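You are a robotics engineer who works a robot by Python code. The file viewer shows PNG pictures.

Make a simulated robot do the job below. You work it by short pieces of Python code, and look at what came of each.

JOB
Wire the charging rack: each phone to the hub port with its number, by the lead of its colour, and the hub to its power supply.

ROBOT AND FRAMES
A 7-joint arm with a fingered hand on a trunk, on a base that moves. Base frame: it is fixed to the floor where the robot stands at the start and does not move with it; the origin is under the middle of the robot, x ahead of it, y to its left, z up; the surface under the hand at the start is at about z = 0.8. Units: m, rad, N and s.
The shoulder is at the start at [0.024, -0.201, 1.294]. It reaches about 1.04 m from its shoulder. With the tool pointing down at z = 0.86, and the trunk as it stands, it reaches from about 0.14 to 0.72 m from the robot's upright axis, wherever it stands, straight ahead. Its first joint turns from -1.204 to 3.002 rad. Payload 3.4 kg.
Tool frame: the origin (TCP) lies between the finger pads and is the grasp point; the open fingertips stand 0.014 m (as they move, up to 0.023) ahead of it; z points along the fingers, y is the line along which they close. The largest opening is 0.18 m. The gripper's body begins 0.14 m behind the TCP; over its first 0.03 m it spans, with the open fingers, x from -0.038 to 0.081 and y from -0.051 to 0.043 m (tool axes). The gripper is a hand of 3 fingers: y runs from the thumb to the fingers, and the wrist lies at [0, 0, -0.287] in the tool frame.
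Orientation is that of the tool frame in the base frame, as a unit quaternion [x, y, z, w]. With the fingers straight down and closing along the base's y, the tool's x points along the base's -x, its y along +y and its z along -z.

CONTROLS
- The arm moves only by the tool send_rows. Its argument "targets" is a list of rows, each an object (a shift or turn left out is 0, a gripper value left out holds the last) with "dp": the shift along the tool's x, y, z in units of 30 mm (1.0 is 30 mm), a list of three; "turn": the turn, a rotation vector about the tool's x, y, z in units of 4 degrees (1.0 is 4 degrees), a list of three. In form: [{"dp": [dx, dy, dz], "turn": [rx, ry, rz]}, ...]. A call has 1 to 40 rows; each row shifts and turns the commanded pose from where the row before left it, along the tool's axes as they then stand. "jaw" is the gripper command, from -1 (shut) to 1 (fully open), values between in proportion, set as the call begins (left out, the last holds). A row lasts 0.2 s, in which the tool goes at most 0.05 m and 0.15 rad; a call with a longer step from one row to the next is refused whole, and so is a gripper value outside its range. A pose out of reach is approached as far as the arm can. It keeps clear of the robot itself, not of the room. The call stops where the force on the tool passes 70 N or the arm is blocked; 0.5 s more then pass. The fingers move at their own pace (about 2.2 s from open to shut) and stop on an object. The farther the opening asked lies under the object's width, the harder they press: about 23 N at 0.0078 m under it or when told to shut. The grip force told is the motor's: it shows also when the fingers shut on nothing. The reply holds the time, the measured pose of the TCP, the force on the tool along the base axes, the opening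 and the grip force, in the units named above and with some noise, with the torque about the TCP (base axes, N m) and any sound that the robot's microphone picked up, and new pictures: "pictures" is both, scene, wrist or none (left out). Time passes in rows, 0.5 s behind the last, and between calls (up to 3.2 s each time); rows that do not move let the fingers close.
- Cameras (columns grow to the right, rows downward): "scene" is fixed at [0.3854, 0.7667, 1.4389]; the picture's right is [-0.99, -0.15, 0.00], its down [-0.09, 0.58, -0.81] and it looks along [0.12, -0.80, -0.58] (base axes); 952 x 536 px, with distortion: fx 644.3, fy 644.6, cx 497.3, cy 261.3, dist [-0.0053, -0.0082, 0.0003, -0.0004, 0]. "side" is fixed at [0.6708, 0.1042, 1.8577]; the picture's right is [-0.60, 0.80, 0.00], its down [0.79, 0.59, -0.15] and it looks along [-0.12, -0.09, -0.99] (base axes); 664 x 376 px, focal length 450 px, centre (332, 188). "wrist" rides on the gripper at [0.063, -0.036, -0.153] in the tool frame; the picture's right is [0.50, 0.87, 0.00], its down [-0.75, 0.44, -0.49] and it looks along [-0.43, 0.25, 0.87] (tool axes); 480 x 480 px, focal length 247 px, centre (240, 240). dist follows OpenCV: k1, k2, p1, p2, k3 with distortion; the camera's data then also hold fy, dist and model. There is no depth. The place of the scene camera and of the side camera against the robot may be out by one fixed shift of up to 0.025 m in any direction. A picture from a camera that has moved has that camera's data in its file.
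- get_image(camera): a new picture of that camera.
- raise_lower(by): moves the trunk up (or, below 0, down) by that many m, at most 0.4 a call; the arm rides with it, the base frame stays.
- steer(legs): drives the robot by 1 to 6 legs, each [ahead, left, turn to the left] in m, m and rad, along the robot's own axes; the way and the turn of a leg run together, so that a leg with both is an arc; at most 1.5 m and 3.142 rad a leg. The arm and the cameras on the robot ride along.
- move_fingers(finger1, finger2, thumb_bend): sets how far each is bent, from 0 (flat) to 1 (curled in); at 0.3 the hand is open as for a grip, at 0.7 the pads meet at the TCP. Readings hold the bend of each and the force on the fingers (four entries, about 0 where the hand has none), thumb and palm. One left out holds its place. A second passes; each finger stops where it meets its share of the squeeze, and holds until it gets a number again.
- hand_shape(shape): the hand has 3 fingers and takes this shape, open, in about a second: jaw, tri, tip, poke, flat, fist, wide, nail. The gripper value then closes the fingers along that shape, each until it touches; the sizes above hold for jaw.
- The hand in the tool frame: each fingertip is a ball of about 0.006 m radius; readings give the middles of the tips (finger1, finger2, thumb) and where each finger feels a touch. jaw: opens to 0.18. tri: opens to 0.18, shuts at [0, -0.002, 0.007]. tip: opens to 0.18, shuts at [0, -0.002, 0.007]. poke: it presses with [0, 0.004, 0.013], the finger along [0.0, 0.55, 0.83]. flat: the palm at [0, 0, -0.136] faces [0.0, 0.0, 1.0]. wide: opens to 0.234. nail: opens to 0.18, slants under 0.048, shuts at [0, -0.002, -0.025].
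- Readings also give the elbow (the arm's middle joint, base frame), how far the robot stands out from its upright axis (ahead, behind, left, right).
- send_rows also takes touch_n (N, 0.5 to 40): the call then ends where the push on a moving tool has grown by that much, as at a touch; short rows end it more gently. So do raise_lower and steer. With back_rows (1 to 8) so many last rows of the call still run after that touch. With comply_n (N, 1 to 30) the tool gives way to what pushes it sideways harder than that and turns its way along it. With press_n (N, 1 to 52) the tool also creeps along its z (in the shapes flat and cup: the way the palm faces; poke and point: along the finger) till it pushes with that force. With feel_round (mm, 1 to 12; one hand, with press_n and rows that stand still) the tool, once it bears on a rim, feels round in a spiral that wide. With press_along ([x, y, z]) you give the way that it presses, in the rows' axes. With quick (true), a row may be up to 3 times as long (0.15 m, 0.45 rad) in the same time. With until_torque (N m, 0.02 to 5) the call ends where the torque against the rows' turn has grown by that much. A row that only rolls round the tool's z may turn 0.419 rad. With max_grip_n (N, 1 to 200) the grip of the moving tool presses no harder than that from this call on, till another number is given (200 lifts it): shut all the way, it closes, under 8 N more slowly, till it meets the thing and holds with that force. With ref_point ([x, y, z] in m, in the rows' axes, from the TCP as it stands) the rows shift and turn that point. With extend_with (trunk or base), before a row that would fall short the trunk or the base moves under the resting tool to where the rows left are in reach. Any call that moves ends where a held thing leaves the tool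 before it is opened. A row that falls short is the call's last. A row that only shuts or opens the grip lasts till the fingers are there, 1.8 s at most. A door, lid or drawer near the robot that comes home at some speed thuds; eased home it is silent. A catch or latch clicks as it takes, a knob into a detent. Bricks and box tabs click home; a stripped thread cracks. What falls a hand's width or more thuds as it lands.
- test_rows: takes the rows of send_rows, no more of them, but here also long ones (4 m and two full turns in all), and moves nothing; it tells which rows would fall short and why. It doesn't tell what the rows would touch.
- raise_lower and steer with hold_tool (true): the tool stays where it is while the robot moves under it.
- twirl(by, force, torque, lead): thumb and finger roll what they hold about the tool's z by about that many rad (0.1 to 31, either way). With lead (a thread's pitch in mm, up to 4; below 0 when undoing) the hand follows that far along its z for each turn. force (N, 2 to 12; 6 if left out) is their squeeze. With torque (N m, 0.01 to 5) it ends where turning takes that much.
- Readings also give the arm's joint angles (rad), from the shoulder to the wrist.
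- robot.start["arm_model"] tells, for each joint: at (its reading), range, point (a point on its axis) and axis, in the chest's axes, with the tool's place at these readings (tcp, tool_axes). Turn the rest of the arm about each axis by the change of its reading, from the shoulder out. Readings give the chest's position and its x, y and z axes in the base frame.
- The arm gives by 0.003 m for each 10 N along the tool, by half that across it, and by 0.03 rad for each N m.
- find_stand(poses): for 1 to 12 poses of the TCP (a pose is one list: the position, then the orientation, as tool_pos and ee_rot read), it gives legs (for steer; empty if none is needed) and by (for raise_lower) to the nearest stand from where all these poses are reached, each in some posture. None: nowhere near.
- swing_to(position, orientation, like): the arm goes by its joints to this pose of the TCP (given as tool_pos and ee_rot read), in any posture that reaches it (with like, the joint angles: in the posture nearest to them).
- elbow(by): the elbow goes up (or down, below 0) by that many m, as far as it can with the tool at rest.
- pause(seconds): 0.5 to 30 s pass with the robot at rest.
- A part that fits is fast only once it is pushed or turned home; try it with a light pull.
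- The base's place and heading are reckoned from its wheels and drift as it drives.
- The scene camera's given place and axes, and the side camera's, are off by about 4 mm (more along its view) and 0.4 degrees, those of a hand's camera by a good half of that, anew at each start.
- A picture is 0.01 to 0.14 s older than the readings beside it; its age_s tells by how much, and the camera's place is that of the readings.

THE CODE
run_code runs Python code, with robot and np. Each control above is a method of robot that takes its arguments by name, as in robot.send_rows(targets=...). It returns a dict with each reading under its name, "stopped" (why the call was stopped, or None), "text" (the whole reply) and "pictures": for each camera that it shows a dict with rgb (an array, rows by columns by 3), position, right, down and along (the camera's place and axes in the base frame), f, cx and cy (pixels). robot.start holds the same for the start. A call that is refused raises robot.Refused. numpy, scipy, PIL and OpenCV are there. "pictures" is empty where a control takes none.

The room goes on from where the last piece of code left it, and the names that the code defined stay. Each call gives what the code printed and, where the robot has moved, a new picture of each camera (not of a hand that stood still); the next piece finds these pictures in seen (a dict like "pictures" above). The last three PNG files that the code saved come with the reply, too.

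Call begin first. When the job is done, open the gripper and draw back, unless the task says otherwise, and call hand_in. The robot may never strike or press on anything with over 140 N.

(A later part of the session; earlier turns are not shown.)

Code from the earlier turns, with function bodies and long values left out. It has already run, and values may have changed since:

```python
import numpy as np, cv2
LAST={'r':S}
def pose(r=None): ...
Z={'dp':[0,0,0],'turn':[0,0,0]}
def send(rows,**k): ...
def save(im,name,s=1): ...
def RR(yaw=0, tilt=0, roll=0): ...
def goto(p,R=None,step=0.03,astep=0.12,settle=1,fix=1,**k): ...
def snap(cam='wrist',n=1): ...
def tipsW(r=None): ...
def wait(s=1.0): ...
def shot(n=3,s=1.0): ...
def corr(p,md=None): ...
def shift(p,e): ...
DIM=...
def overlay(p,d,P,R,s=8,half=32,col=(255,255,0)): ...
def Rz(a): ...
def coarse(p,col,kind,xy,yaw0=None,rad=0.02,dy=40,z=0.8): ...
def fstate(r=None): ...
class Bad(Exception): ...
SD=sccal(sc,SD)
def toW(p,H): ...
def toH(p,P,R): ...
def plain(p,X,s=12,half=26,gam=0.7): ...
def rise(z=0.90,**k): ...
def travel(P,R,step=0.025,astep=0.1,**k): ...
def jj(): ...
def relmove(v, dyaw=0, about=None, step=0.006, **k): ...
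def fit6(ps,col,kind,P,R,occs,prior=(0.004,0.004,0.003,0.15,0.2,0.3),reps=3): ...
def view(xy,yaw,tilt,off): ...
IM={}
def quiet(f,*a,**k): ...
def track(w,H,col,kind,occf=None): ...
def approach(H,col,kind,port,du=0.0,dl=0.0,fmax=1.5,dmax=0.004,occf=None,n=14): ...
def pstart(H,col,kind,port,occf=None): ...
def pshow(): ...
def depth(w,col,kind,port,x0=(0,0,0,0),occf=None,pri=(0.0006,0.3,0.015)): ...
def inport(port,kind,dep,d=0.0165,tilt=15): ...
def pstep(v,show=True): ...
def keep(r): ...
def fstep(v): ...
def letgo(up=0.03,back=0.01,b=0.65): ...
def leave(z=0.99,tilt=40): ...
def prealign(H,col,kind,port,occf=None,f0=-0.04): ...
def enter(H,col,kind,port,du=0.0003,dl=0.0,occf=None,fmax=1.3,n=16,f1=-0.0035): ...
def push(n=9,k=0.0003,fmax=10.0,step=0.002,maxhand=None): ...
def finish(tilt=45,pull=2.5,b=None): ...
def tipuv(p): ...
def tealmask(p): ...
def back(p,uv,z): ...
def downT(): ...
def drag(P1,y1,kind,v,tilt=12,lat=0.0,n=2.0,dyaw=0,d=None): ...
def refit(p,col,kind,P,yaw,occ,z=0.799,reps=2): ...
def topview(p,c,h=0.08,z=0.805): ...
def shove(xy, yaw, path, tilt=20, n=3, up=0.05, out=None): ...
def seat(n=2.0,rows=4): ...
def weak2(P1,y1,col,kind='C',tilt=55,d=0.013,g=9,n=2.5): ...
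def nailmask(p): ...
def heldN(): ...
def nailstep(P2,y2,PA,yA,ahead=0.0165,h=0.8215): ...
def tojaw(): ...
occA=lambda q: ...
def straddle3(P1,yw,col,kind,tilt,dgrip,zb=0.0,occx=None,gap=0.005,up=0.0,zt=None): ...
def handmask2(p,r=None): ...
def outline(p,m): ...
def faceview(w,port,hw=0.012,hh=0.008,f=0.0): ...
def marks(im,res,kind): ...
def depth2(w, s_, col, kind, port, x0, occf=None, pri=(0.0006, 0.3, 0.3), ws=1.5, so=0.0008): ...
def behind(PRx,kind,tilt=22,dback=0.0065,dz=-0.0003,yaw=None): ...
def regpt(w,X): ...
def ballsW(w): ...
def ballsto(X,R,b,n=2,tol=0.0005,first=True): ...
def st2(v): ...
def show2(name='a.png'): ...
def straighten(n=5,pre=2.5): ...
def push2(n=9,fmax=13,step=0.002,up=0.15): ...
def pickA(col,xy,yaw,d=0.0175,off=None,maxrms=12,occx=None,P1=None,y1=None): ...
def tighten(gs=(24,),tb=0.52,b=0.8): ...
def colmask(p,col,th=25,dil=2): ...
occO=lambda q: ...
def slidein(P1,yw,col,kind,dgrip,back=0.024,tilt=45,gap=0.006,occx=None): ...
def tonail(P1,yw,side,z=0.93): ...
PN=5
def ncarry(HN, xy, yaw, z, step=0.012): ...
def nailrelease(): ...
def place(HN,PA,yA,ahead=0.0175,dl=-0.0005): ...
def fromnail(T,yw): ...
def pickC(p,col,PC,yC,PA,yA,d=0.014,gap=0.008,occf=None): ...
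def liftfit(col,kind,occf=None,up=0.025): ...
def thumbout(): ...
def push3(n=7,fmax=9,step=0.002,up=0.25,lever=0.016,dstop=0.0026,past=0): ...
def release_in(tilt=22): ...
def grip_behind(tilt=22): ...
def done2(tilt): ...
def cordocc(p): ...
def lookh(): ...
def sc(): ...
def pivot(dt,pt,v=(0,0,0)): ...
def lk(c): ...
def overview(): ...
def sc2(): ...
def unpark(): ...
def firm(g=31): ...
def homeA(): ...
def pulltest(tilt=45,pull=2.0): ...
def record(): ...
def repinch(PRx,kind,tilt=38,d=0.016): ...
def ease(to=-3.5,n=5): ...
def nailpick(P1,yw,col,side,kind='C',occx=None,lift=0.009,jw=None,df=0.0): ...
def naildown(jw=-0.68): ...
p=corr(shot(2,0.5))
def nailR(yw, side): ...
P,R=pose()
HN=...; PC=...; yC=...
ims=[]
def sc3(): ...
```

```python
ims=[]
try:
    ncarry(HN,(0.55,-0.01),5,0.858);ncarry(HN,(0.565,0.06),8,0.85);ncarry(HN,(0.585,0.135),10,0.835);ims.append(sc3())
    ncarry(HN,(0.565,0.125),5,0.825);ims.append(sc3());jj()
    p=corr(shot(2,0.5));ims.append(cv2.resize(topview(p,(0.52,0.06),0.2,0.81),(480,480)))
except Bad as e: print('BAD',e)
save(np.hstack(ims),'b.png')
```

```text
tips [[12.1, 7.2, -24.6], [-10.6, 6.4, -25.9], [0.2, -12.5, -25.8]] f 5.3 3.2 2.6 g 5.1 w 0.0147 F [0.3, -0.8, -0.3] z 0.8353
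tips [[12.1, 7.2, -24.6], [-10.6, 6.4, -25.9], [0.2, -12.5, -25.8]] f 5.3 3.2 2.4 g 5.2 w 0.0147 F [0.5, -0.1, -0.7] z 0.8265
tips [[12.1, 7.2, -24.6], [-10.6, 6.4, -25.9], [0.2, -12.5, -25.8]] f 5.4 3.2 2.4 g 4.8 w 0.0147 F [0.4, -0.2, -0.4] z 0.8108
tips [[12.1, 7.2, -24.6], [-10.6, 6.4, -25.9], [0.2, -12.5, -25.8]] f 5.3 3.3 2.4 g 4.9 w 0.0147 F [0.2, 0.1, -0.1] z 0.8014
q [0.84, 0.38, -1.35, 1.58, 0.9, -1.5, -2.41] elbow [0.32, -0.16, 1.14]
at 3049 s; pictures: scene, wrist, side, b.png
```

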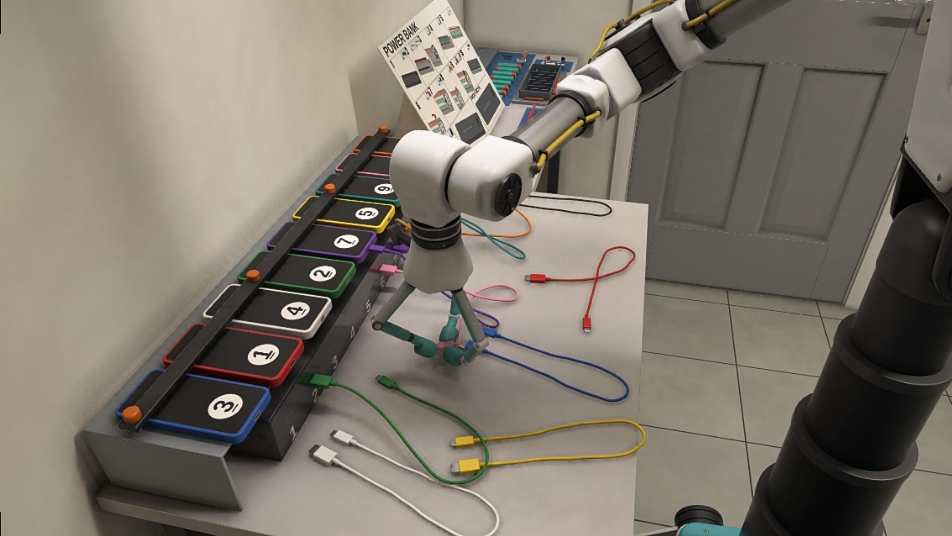

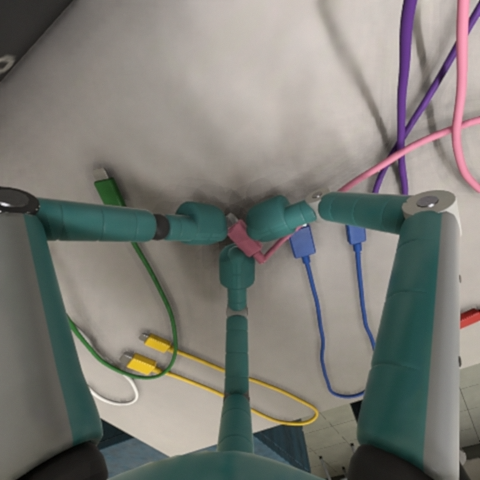

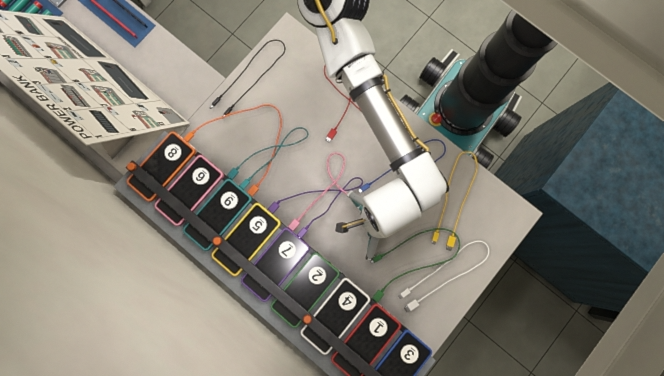

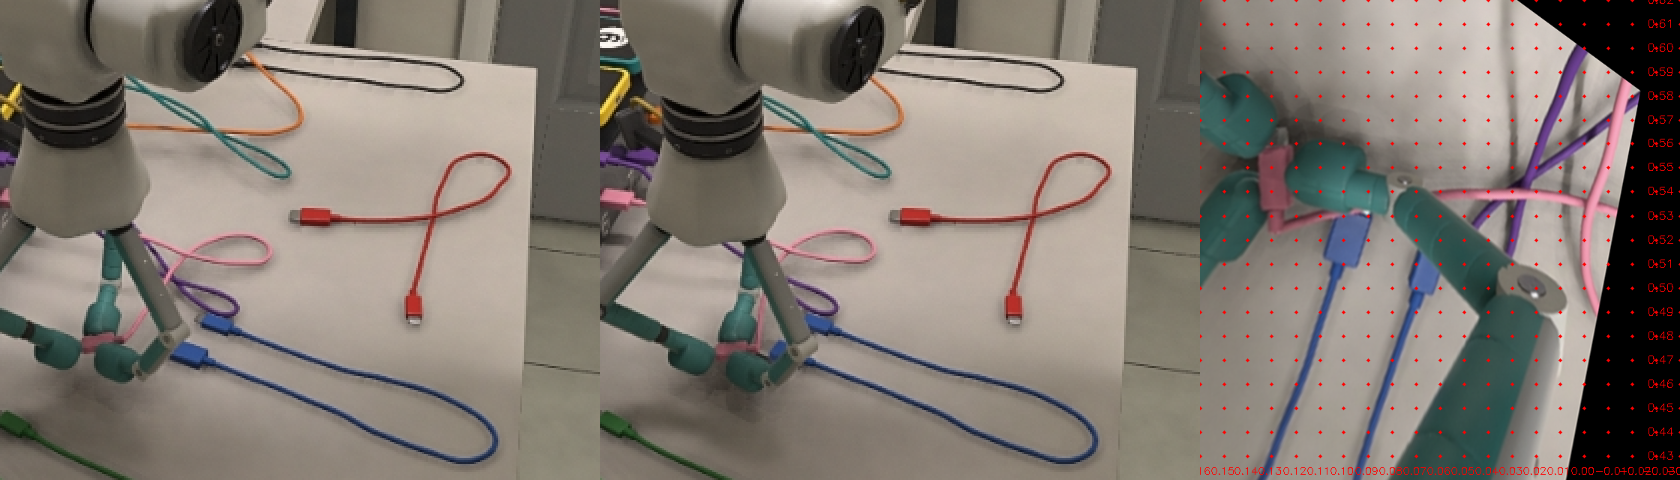

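```python
print([np.round(j['range'],2).tolist() for j in robot.start['arm_model']['joints']] if 'joints' in robot.start['arm_model'] else robot.start['arm_model'])
def nailR(yw,side):
    # side=1: finger2 alone on the left; 2: finger1 alone on the right; 3: finger2 alone on the right; 4: finger1 alone on the left
    roll,e={1:(-60,[-0.866,0.5,0]),2:(-120,[0.866,0.5,0]),3:(120,[-0.866,0.5,0]),4:(60,[0.866,0.5,0]),-1:(0,[0,-1.,0])}[side]
    if side==4: roll=60
    return RR(np.degrees(yw),0,roll),np.array(e)*0.0035+[0,0,-0.025]
for sd,e in((1,[-0.866,0.5,0]),(2,[0.866,0.5,0]),(3,[-0.866,0.5,0]),(4,[0.866,0.5,0])): print(sd,nailR(0,sd)[0].apply(e).round(2))
try:
    ncarry(HN,(0.51,0.155),15,0.828);ncarry(HN,(0.455,0.17),22,0.822);jj();naildown(-0.72)
    save(sc2(),'b.png')
except Bad as e: print('BAD',e)
```

```text
{'at': [1.65998, 0.67108, -1.26083, 1.84411, -1.41476, 1.89787, 2.77839], 'range': [[-1.15192, 2.96706], [-0.40143, 2.56563], [-2.56563, 2.56563], [0.03491, 2.51327], [-2.86234, 2.86234], [-2.00713, 2.00713], [-3.00197, 3.00197]], 'point': [[0.0161, -0.1212, 0.001], [0.0161, -0.1961, 0.0013], [0.1062, -0.2679, 0.0099], [0.3342, -0.4113, 0.0413], [0.4008, -0.3232, 0.0833], [0.4185, -0.0853, 0.1597], [0.4196, -0.0857, 0.1047]], 'axis': [[-0.0001, -1.0, 0.0037], [0.092, -0.0037, -0.9957], [0.7798, -0.6215, 0.0744], [-0.2765, -0.2353, 0.9318], [0.3302, 0.8873, 0.3221], [-0.9345, 0.3554, -0.0208], [0.0198, -0.0065, -0.9998]], 'slides': [False, False, False, False, False, False, False], 'tcp': [0.4242, -0.0872, -0.1274], 'tool_axes': [[-0.9998, 0.0002, -0.0198], [0.0003, 1.0, -0.0065], [0.0198, -0.0065, -0.9998]]}
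1 [-0.  1.  0.]
2 [-0. -1.  0.]
3 [ 0. -1.  0.]
4 [0. 1. 0.]
tips [[12.1, 7.2, -24.6], [-10.6, 6.4, -25.9], [0.2, -12.5, -25.8]] f 5.3 3.2 2.4 g 4.6 w 0.0147 F [-1.0, -0.3, 0.2] z 0.8074
tips [[12.1, 7.2, -24.6], [-10.6, 6.4, -25.9], [0.2, -12.5, -25.8]] f 5.4 3.3 2.5 g 5.0 w 0.0147 F [-0.7, -0.1, 0.2] z 0.7991
q [0.76, 0.4, -1.46, 1.86, 0.79, -1.56, -2.43] elbow [0.3, -0.16, 1.12]
down True [0.8071 0.8086 0.8084]
tips [[16.9, 9.2, -24.4], [-16.7, 9.4, -24.6], [-0.7, -18.6, -25.2]] f 0.0 0.1 0.0 g 0.2 w 0.0251 F [0.0, -0.09, 0.18] z 0.7833
at 3060 s; pictures: scene, wrist, side, b.png
```

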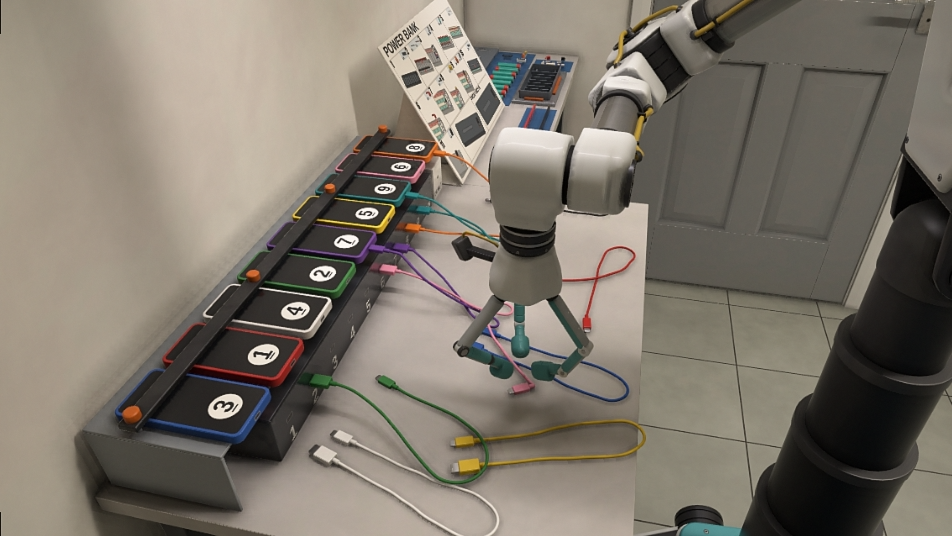

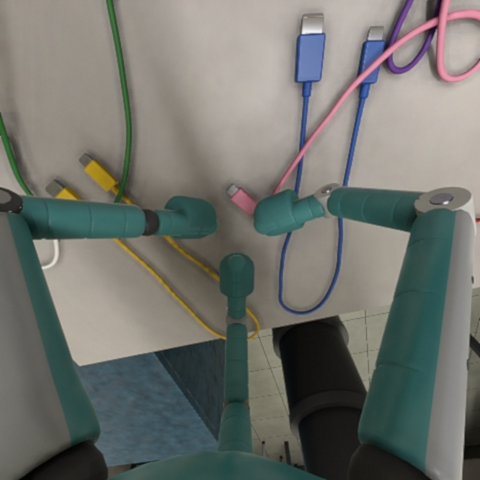

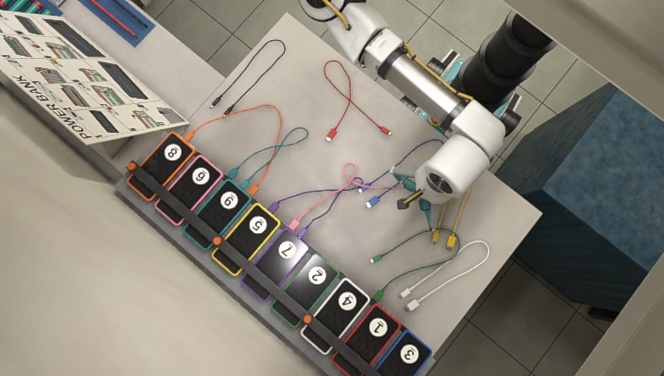

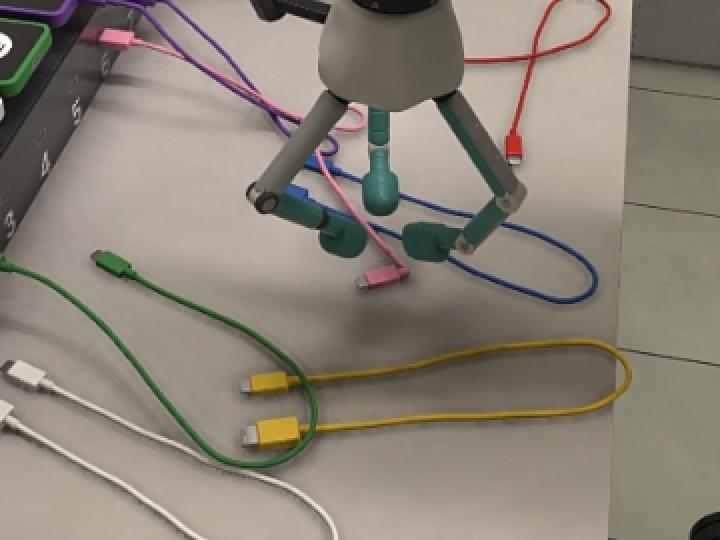

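```python
try:
    p=corr(shot(2,0.5));PB,yB=refit(p,'blue','A',np.array([0.5297,0.0973,0.8025]),np.radians(-17),nailmask(p),reps=3)
    rise(0.87);R,b=nailR(yB,1);travel(np.r_[PB[:2]+[-0.015,0.005],0.87],R)
    HN=nailpick(PB,yB,'blue',1,kind='A')
    ncarry(HN,(0.545,0.115),10,0.818);ncarry(HN,(0.555,0.15),60,0.815);jj();naildown()
    p=corr(shot(2,0.5));PB,yB=coarse(p,'blue','A',(0.549,0.14),50,rad=0.012,dy=40);PB,yB=refit(p,'blue','A',PB,yB,nailmask(p),reps=3)
    save(np.hstack([topview(p,(0.53,0.13),0.14),cv2.resize(sc2(),(853,640))]),'b.png')
except Bad as e: print('BAD',e)
```

```text
refit blue A [0.5301 0.0958] -17.6 rms 5.2
refit blue A [0.5314 0.0972] -18.1 rms 3.9
recheck [-0.2  1.2  0. ]
down True [0.807  0.8068 0.8073]
tips [[15.9, 9.1, -24.8], [-15.8, 9.8, -25.0], [0.2, -17.3, -25.9]] f 0.1 0.3 4.7 g 0.1 w 0.0255 F [-0.17, -0.72, 3.26] z 0.7814
tips [[14.3, 5.7, -24.2], [-13.7, 7.4, -24.9], [-0.2, -14.5, -26.6]] f 4.5 8.6 5.1 g 5.1 w 0.0192 F [-0.08, -0.08, 5.13] z 0.781
tips [[14.3, 5.7, -24.2], [-15.5, 7.7, -24.4], [0.2, -15.5, -26.0]] f 3.2 4.7 2.1 g 3.7 w 0.0181 F [0.18, -0.12, 0.12] z 0.7895
[[0.0083, 0.0061, -0.0243], [-0.011, 0.0049, -0.0246], [-0.0041, -0.012, -0.025]]
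pose [0.5331 0.1016 0.8109] yaw,pitch(down),roll [-11.1   1.4  -1.1] rms 4.4
tips [[14.3, 5.7, -24.2], [-15.5, 7.7, -24.4], [0.2, -15.5, -26.0]] f 3.3 4.8 2.0 g 3.3 w 0.0181 F [0.0, -0.6, -0.3] z 0.7937
tips [[14.5, 7.0, -24.9], [-15.5, 7.7, -24.4], [0.2, -15.5, -26.0]] f 3.0 4.7 2.2 g 4.4 w 0.0181 F [-0.3, 0.3, -0.4] z 0.7941
q [0.85, 0.35, -1.37, 1.56, 0.9, -1.49, -2.39] elbow [0.33, -0.15, 1.14]
down True [0.8061 0.8049 0.8068]
tips [[18.5, 8.8, -25.3], [-19.4, 11.2, -24.9], [0.2, -19.4, -26.8]] f 0.0 0.3 0.3 g 0.1 w 0.0285 F [-0.06, 0.06, 0.68] z 0.7812
refit blue A [0.5638 0.1409] 26.7 rms 4.0
at 3092 s; pictures: scene, wrist, side, a.png, b.png
```

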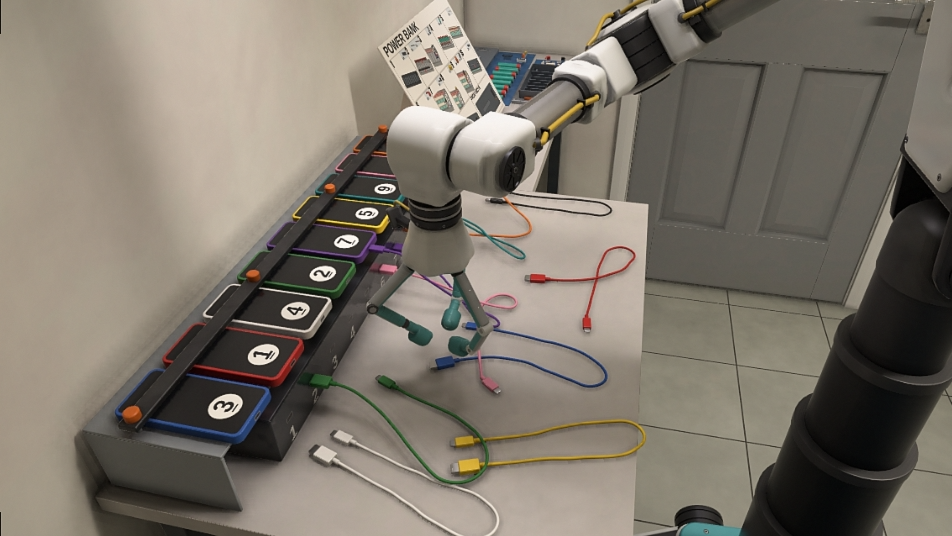

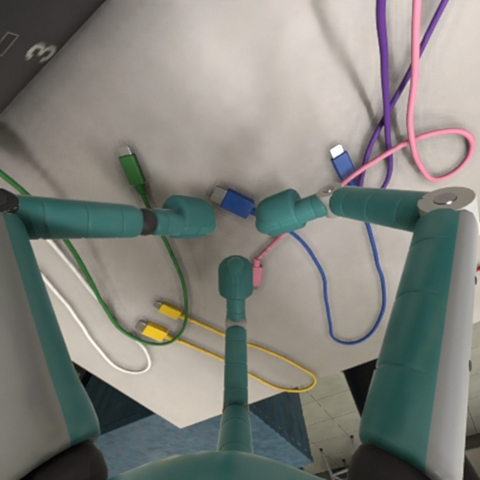

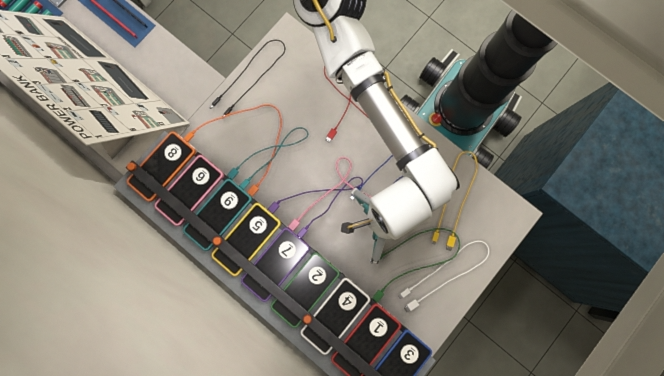

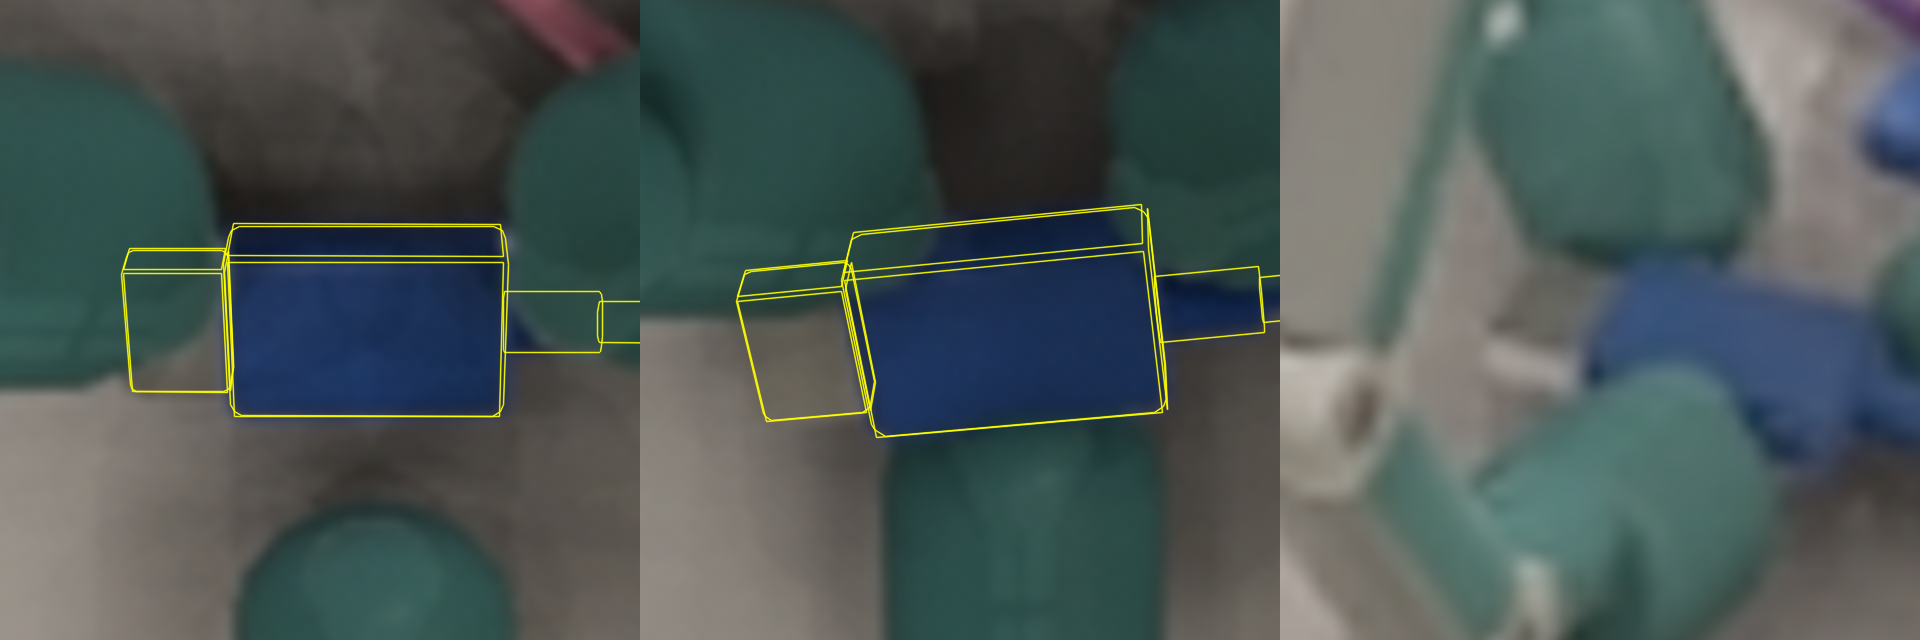

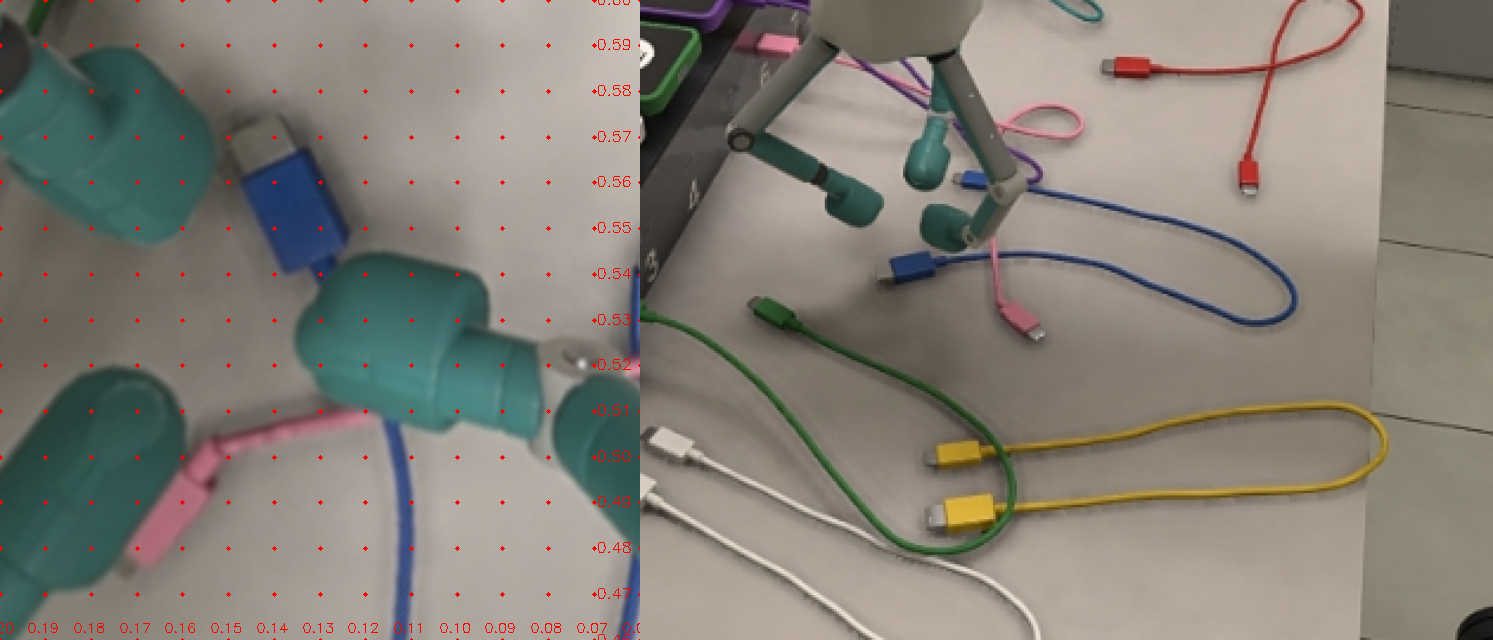

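```python
try:
    R,b=nailR(np.radians(145),4);travel([0.485,0.15,0.86],R);jj()
    p=corr(shot(3,0.6));PC,yC=coarse(p,'pink','C',(0.489,0.164),145,rad=0.012,dy=30);PC,yC=refit(p,'pink','C',PC,yC,nailmask(p),reps=3)
    save(np.hstack([topview(p,(0.50,0.15),0.1),overlay(p,DIM['C'],PC,Rz(yC),10,32)]),'b.png')
except Bad as e: print('BAD',e)
```

```text
q [0.76, 0.4, -1.26, 1.9, 0.84, -1.72, -1.74] elbow [0.31, -0.16, 1.12]
refit pink C [0.4784 0.1712] 137.2 rms 3.4
at 3094 s; pictures: scene, wrist, side, b.png
```

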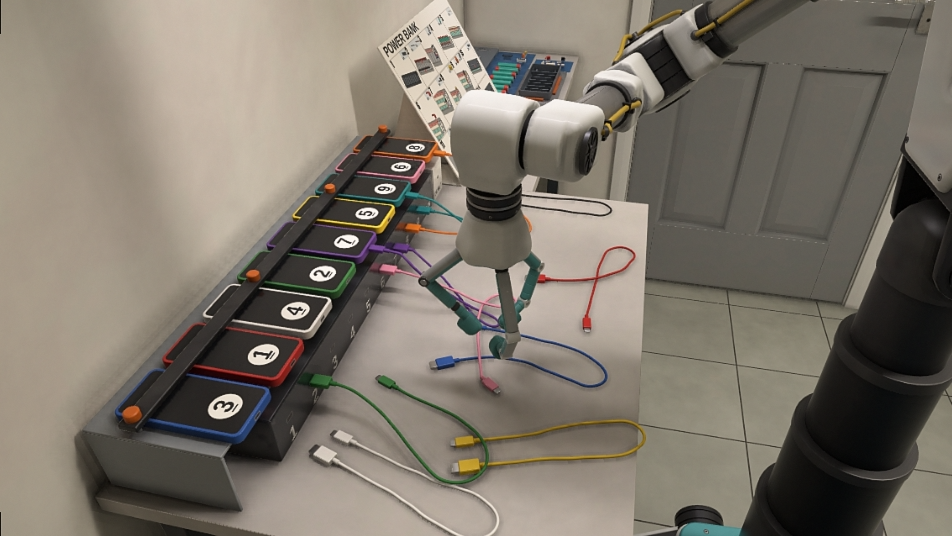

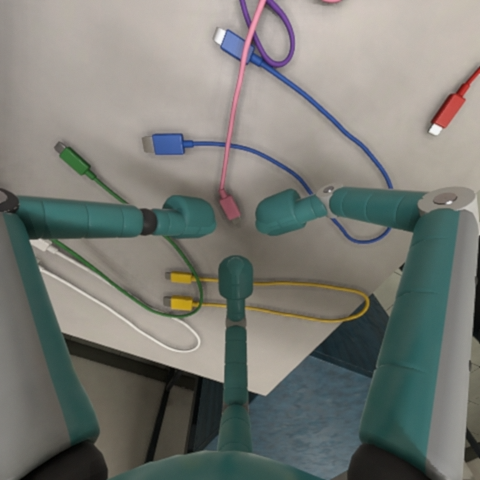

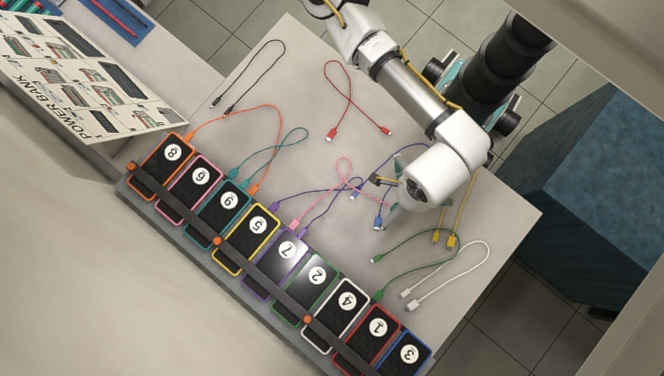

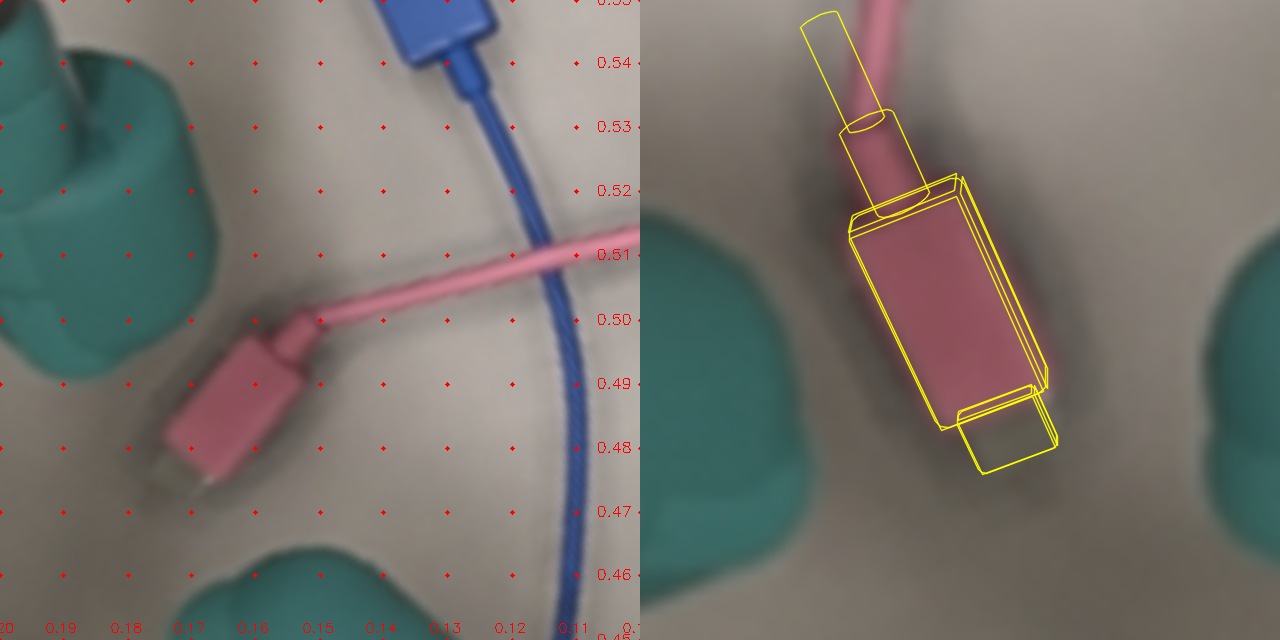

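```python
def place2(HN,PA,yA,dyaw=0,ahead=0.0175,dl=-0.0003):
    yc=yA+np.radians(dyaw);c=PA+Rz(yA).apply([ahead-0.0106,dl,0]);T=c+Rz(yc).apply([0.0106,0,0])
    ncarry(HN,T[:2],np.degrees(yc),0.8175,step=0.006)
    p=corr(shot(2,0.6));P0,R0=toW(p,HN);e=T-P0;e[2]=0;print('off',(e*1000).round(1))
    if np.abs(e).max()>0.001: relmove(e*0.7)
    p=corr(shot(2,0.6));P0,R0=toW(p,HN)
    IM['pl']=np.hstack([overlay(p,DIM['A'],PA,Rz(yA),10,32),overlay(p,DIM['C'],P0,R0,10,32)]);return T
def refitN(HN,col,kind='C',occx=None):
    p=corr(shot(3,0.5));P0,R0=toW(p,HN);occ=nailmask(p)
    if occx: occ=np.maximum(occ,occx(p))
    P3,R3=fit6([p],col,kind,P0,R0,[occ],prior=(0.003,0.003,0.0005,0.05,0.05,0.3));return toH(p,P3,R3),p
try:
    HN=nailpick(PC,yC,'pink',4)
    ncarry(HN,(0.51,0.17),90,0.825);ncarry(HN,(0.555,0.17),42,0.825);jj()
    HN,p=refitN(HN,'pink');PB,yB=refit(p,'blue','A',PB,yB,np.maximum(nailmask(p),colmask(p,'pink',12)),reps=3)
    save(np.hstack([topview(p,(0.55,0.14),0.1,0.812),overlay(p,DIM['A'],PB,Rz(yB),10,32),overlay(p,DIM['C'],*toW(p,HN),10,32)]),'b.png')
except Bad as e: print('BAD',e)
```

```text
refit pink C [0.4789 0.1753] 136.9 rms 5.3
recheck [ 2.3 -2.9  0. ]
down True [0.8079 0.8078 0.8084]
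tips [[15.0, 8.3, -24.5], [-15.0, 8.4, -24.4], [-0.5, -17.1, -25.0]] f 0.0 0.1 4.3 g 0.1 w 0.0218 F [0.34, -0.64, 3.09] z 0.7818
tips [[12.5, 7.2, -25.5], [-11.1, 6.3, -26.0], [0.1, -13.4, -26.8]] f 6.0 4.1 4.0 g 4.9 w 0.0163 F [0.4, -0.31, 4.88] z 0.7806
tips [[12.2, 7.2, -25.0], [-10.5, 6.1, -24.7], [0.3, -13.6, -24.6]] f 3.4 2.6 1.1 g 3.9 w 0.0148 F [0.03, 0.31, 0.23] z 0.787
[[0.0095, 0.0038, -0.0243], [-0.007, 0.0061, -0.0231], [0.0042, -0.0102, -0.0237]]
pose [0.4802 0.1749 0.8081] yaw,pitch(down),roll [128.1  -1.8   1.4] rms 4.9
tips [[12.3, 7.5, -25.1], [-10.8, 6.0, -26.0], [-0.1, -14.3, -26.6]] f 3.9 3.0 1.3 g 3.7 w 0.0169 F [-0.6, -0.5, 0.4] z 0.8048
tips [[12.3, 7.3, -25.3], [-11.2, 6.2, -25.3], [0.7, -11.6, -25.6]] f 4.9 3.5 2.1 g 4.8 w 0.0156 F [-0.5, 0.8, 0.2] z 0.8032
q [0.57, 0.15, -0.96, 1.5, 0.54, -1.73, -0.47] elbow [0.27, -0.07, 1.06]
pose [0.5525 0.1702 0.824 ] yaw,pitch(down),roll [45.8 -2.5  1.5] rms 3.3
refit blue A [0.5663 0.1383] 13.6 rms 9.0
at 3116 s; pictures: scene, wrist, side, a.png, b.png
```

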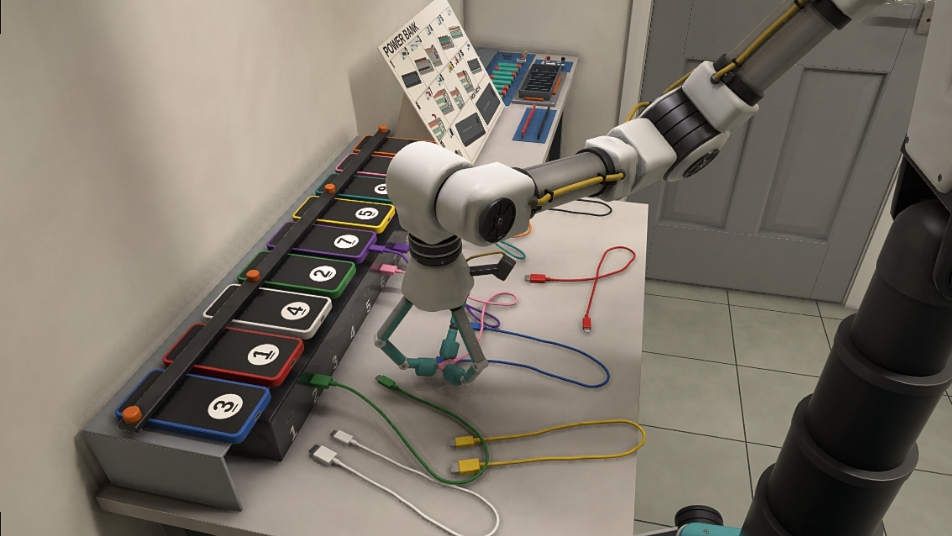

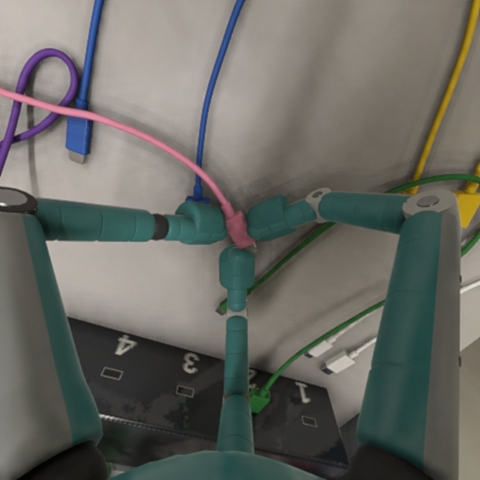

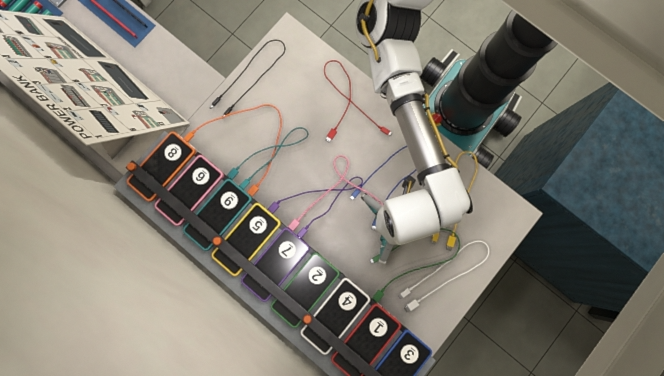

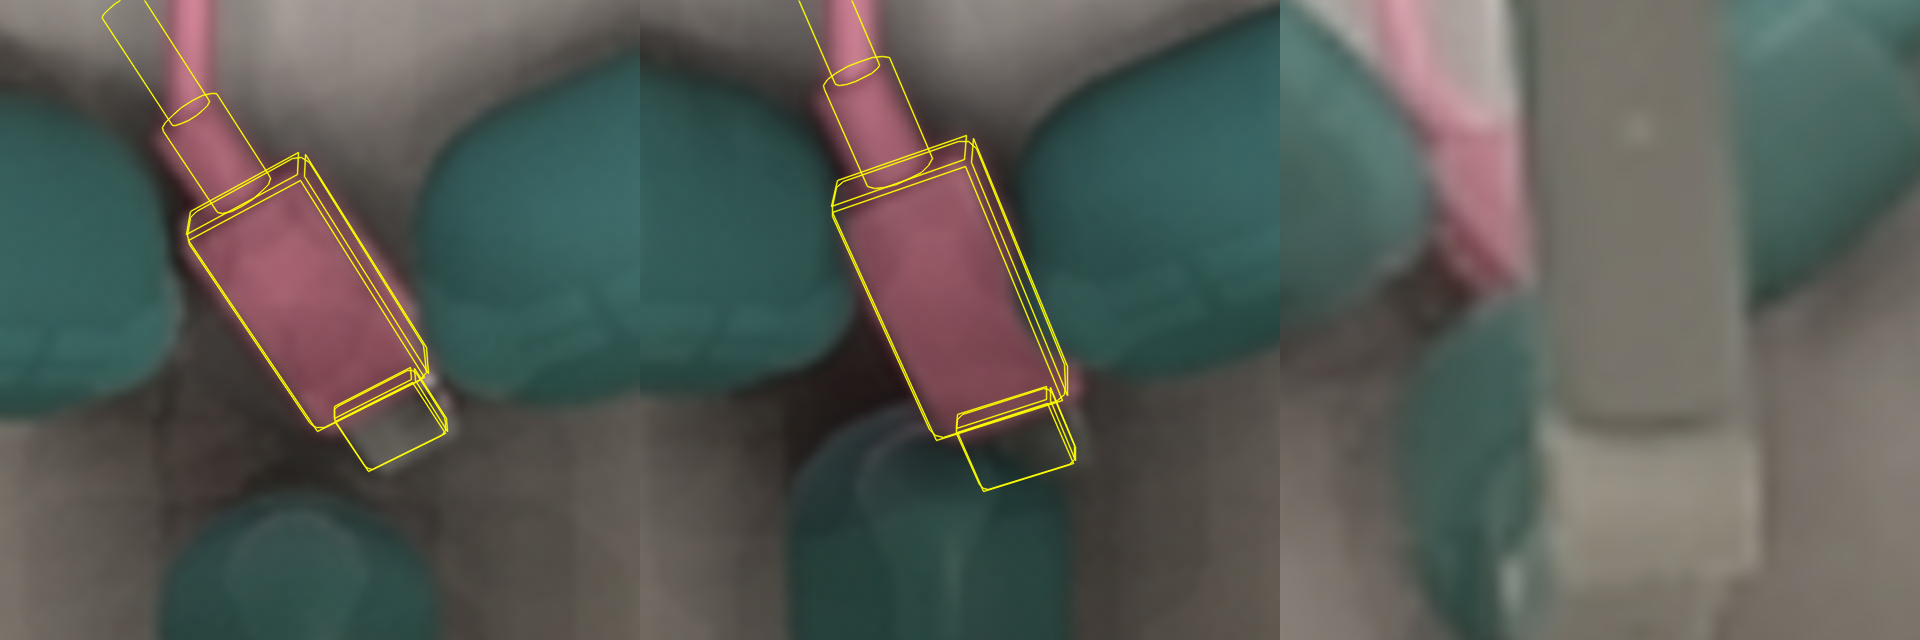

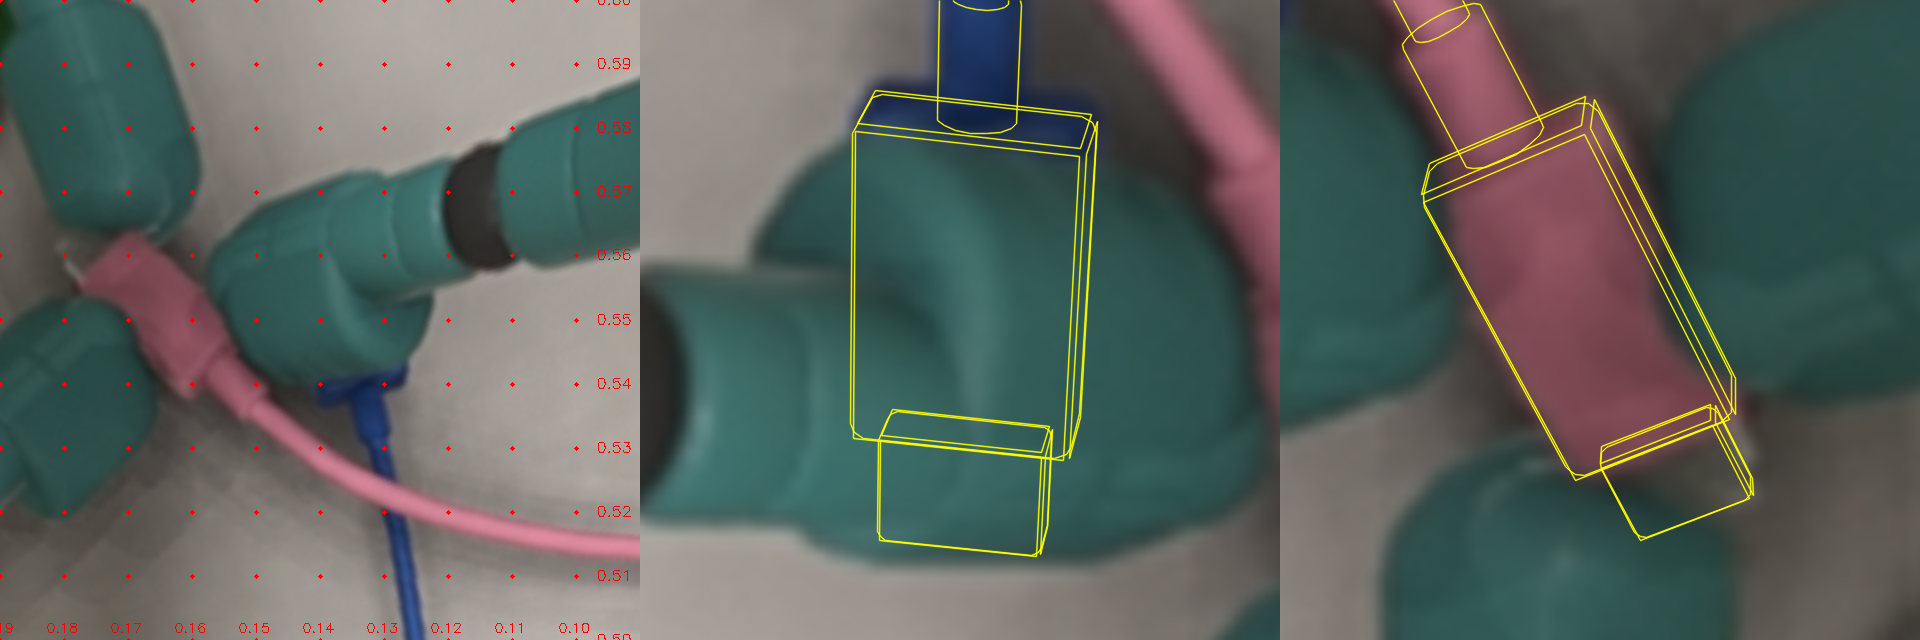

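```python
try:
    ncarry(HN,(0.565,0.175),10,0.825);ncarry(HN,(0.57,0.17),-28,0.825);wait(3);s1=sc2()
    ncarry(HN,(0.555,0.185),22,0.825);jj()
    HN,p=refitN(HN,'pink');PB,yB=coarse(p,'blue','A',(0.554,0.136),14,rad=0.01,dy=20);PB,yB=refit(p,'blue','A',PB,yB,np.maximum(nailmask(p),colmask(p,'pink',12)),reps=3)
    save(np.hstack([topview(p,(0.54,0.14),0.14,0.812),overlay(p,DIM['A'],PB,Rz(yB),10,32),overlay(p,DIM['C'],*toW(p,HN),10,32)]),'b.png');save(s1,'a.png')
except Bad as e: print('BAD',e)
```

```text
tips [[11.9, 7.3, -26.5], [-10.8, 6.9, -25.9], [0.7, -11.6, -25.6]] f 5.1 3.8 2.1 g 5.3 w 0.0158 F [-0.2, 0.2, -0.2] z 0.8038
tips [[11.9, 7.3, -26.5], [-10.8, 6.9, -25.9], [0.7, -11.6, -25.6]] f 4.8 3.5 1.9 g 4.8 w 0.0158 F [0.3, -0.4, -0.1] z 0.8017
tips [[11.9, 7.3, -26.5], [-10.8, 6.9, -25.9], [0.7, -11.6, -25.6]] f 4.8 3.6 1.8 g 5.3 w 0.0158 F [-0.7, -0.7, -0.5] z 0.805
q [0.53, 0.04, -0.86, 1.44, 0.44, -1.76, -0.12] elbow [0.26, -0.04, 1.05]
pose [0.5569 0.1874 0.8252] yaw,pitch(down),roll [22.8 -2.3  1.9] rms 3.0
refit blue A [0.5666 0.1377] 6.5 rms 12.4
at 3132 s; pictures: scene, wrist, side, b.png, a.png
```

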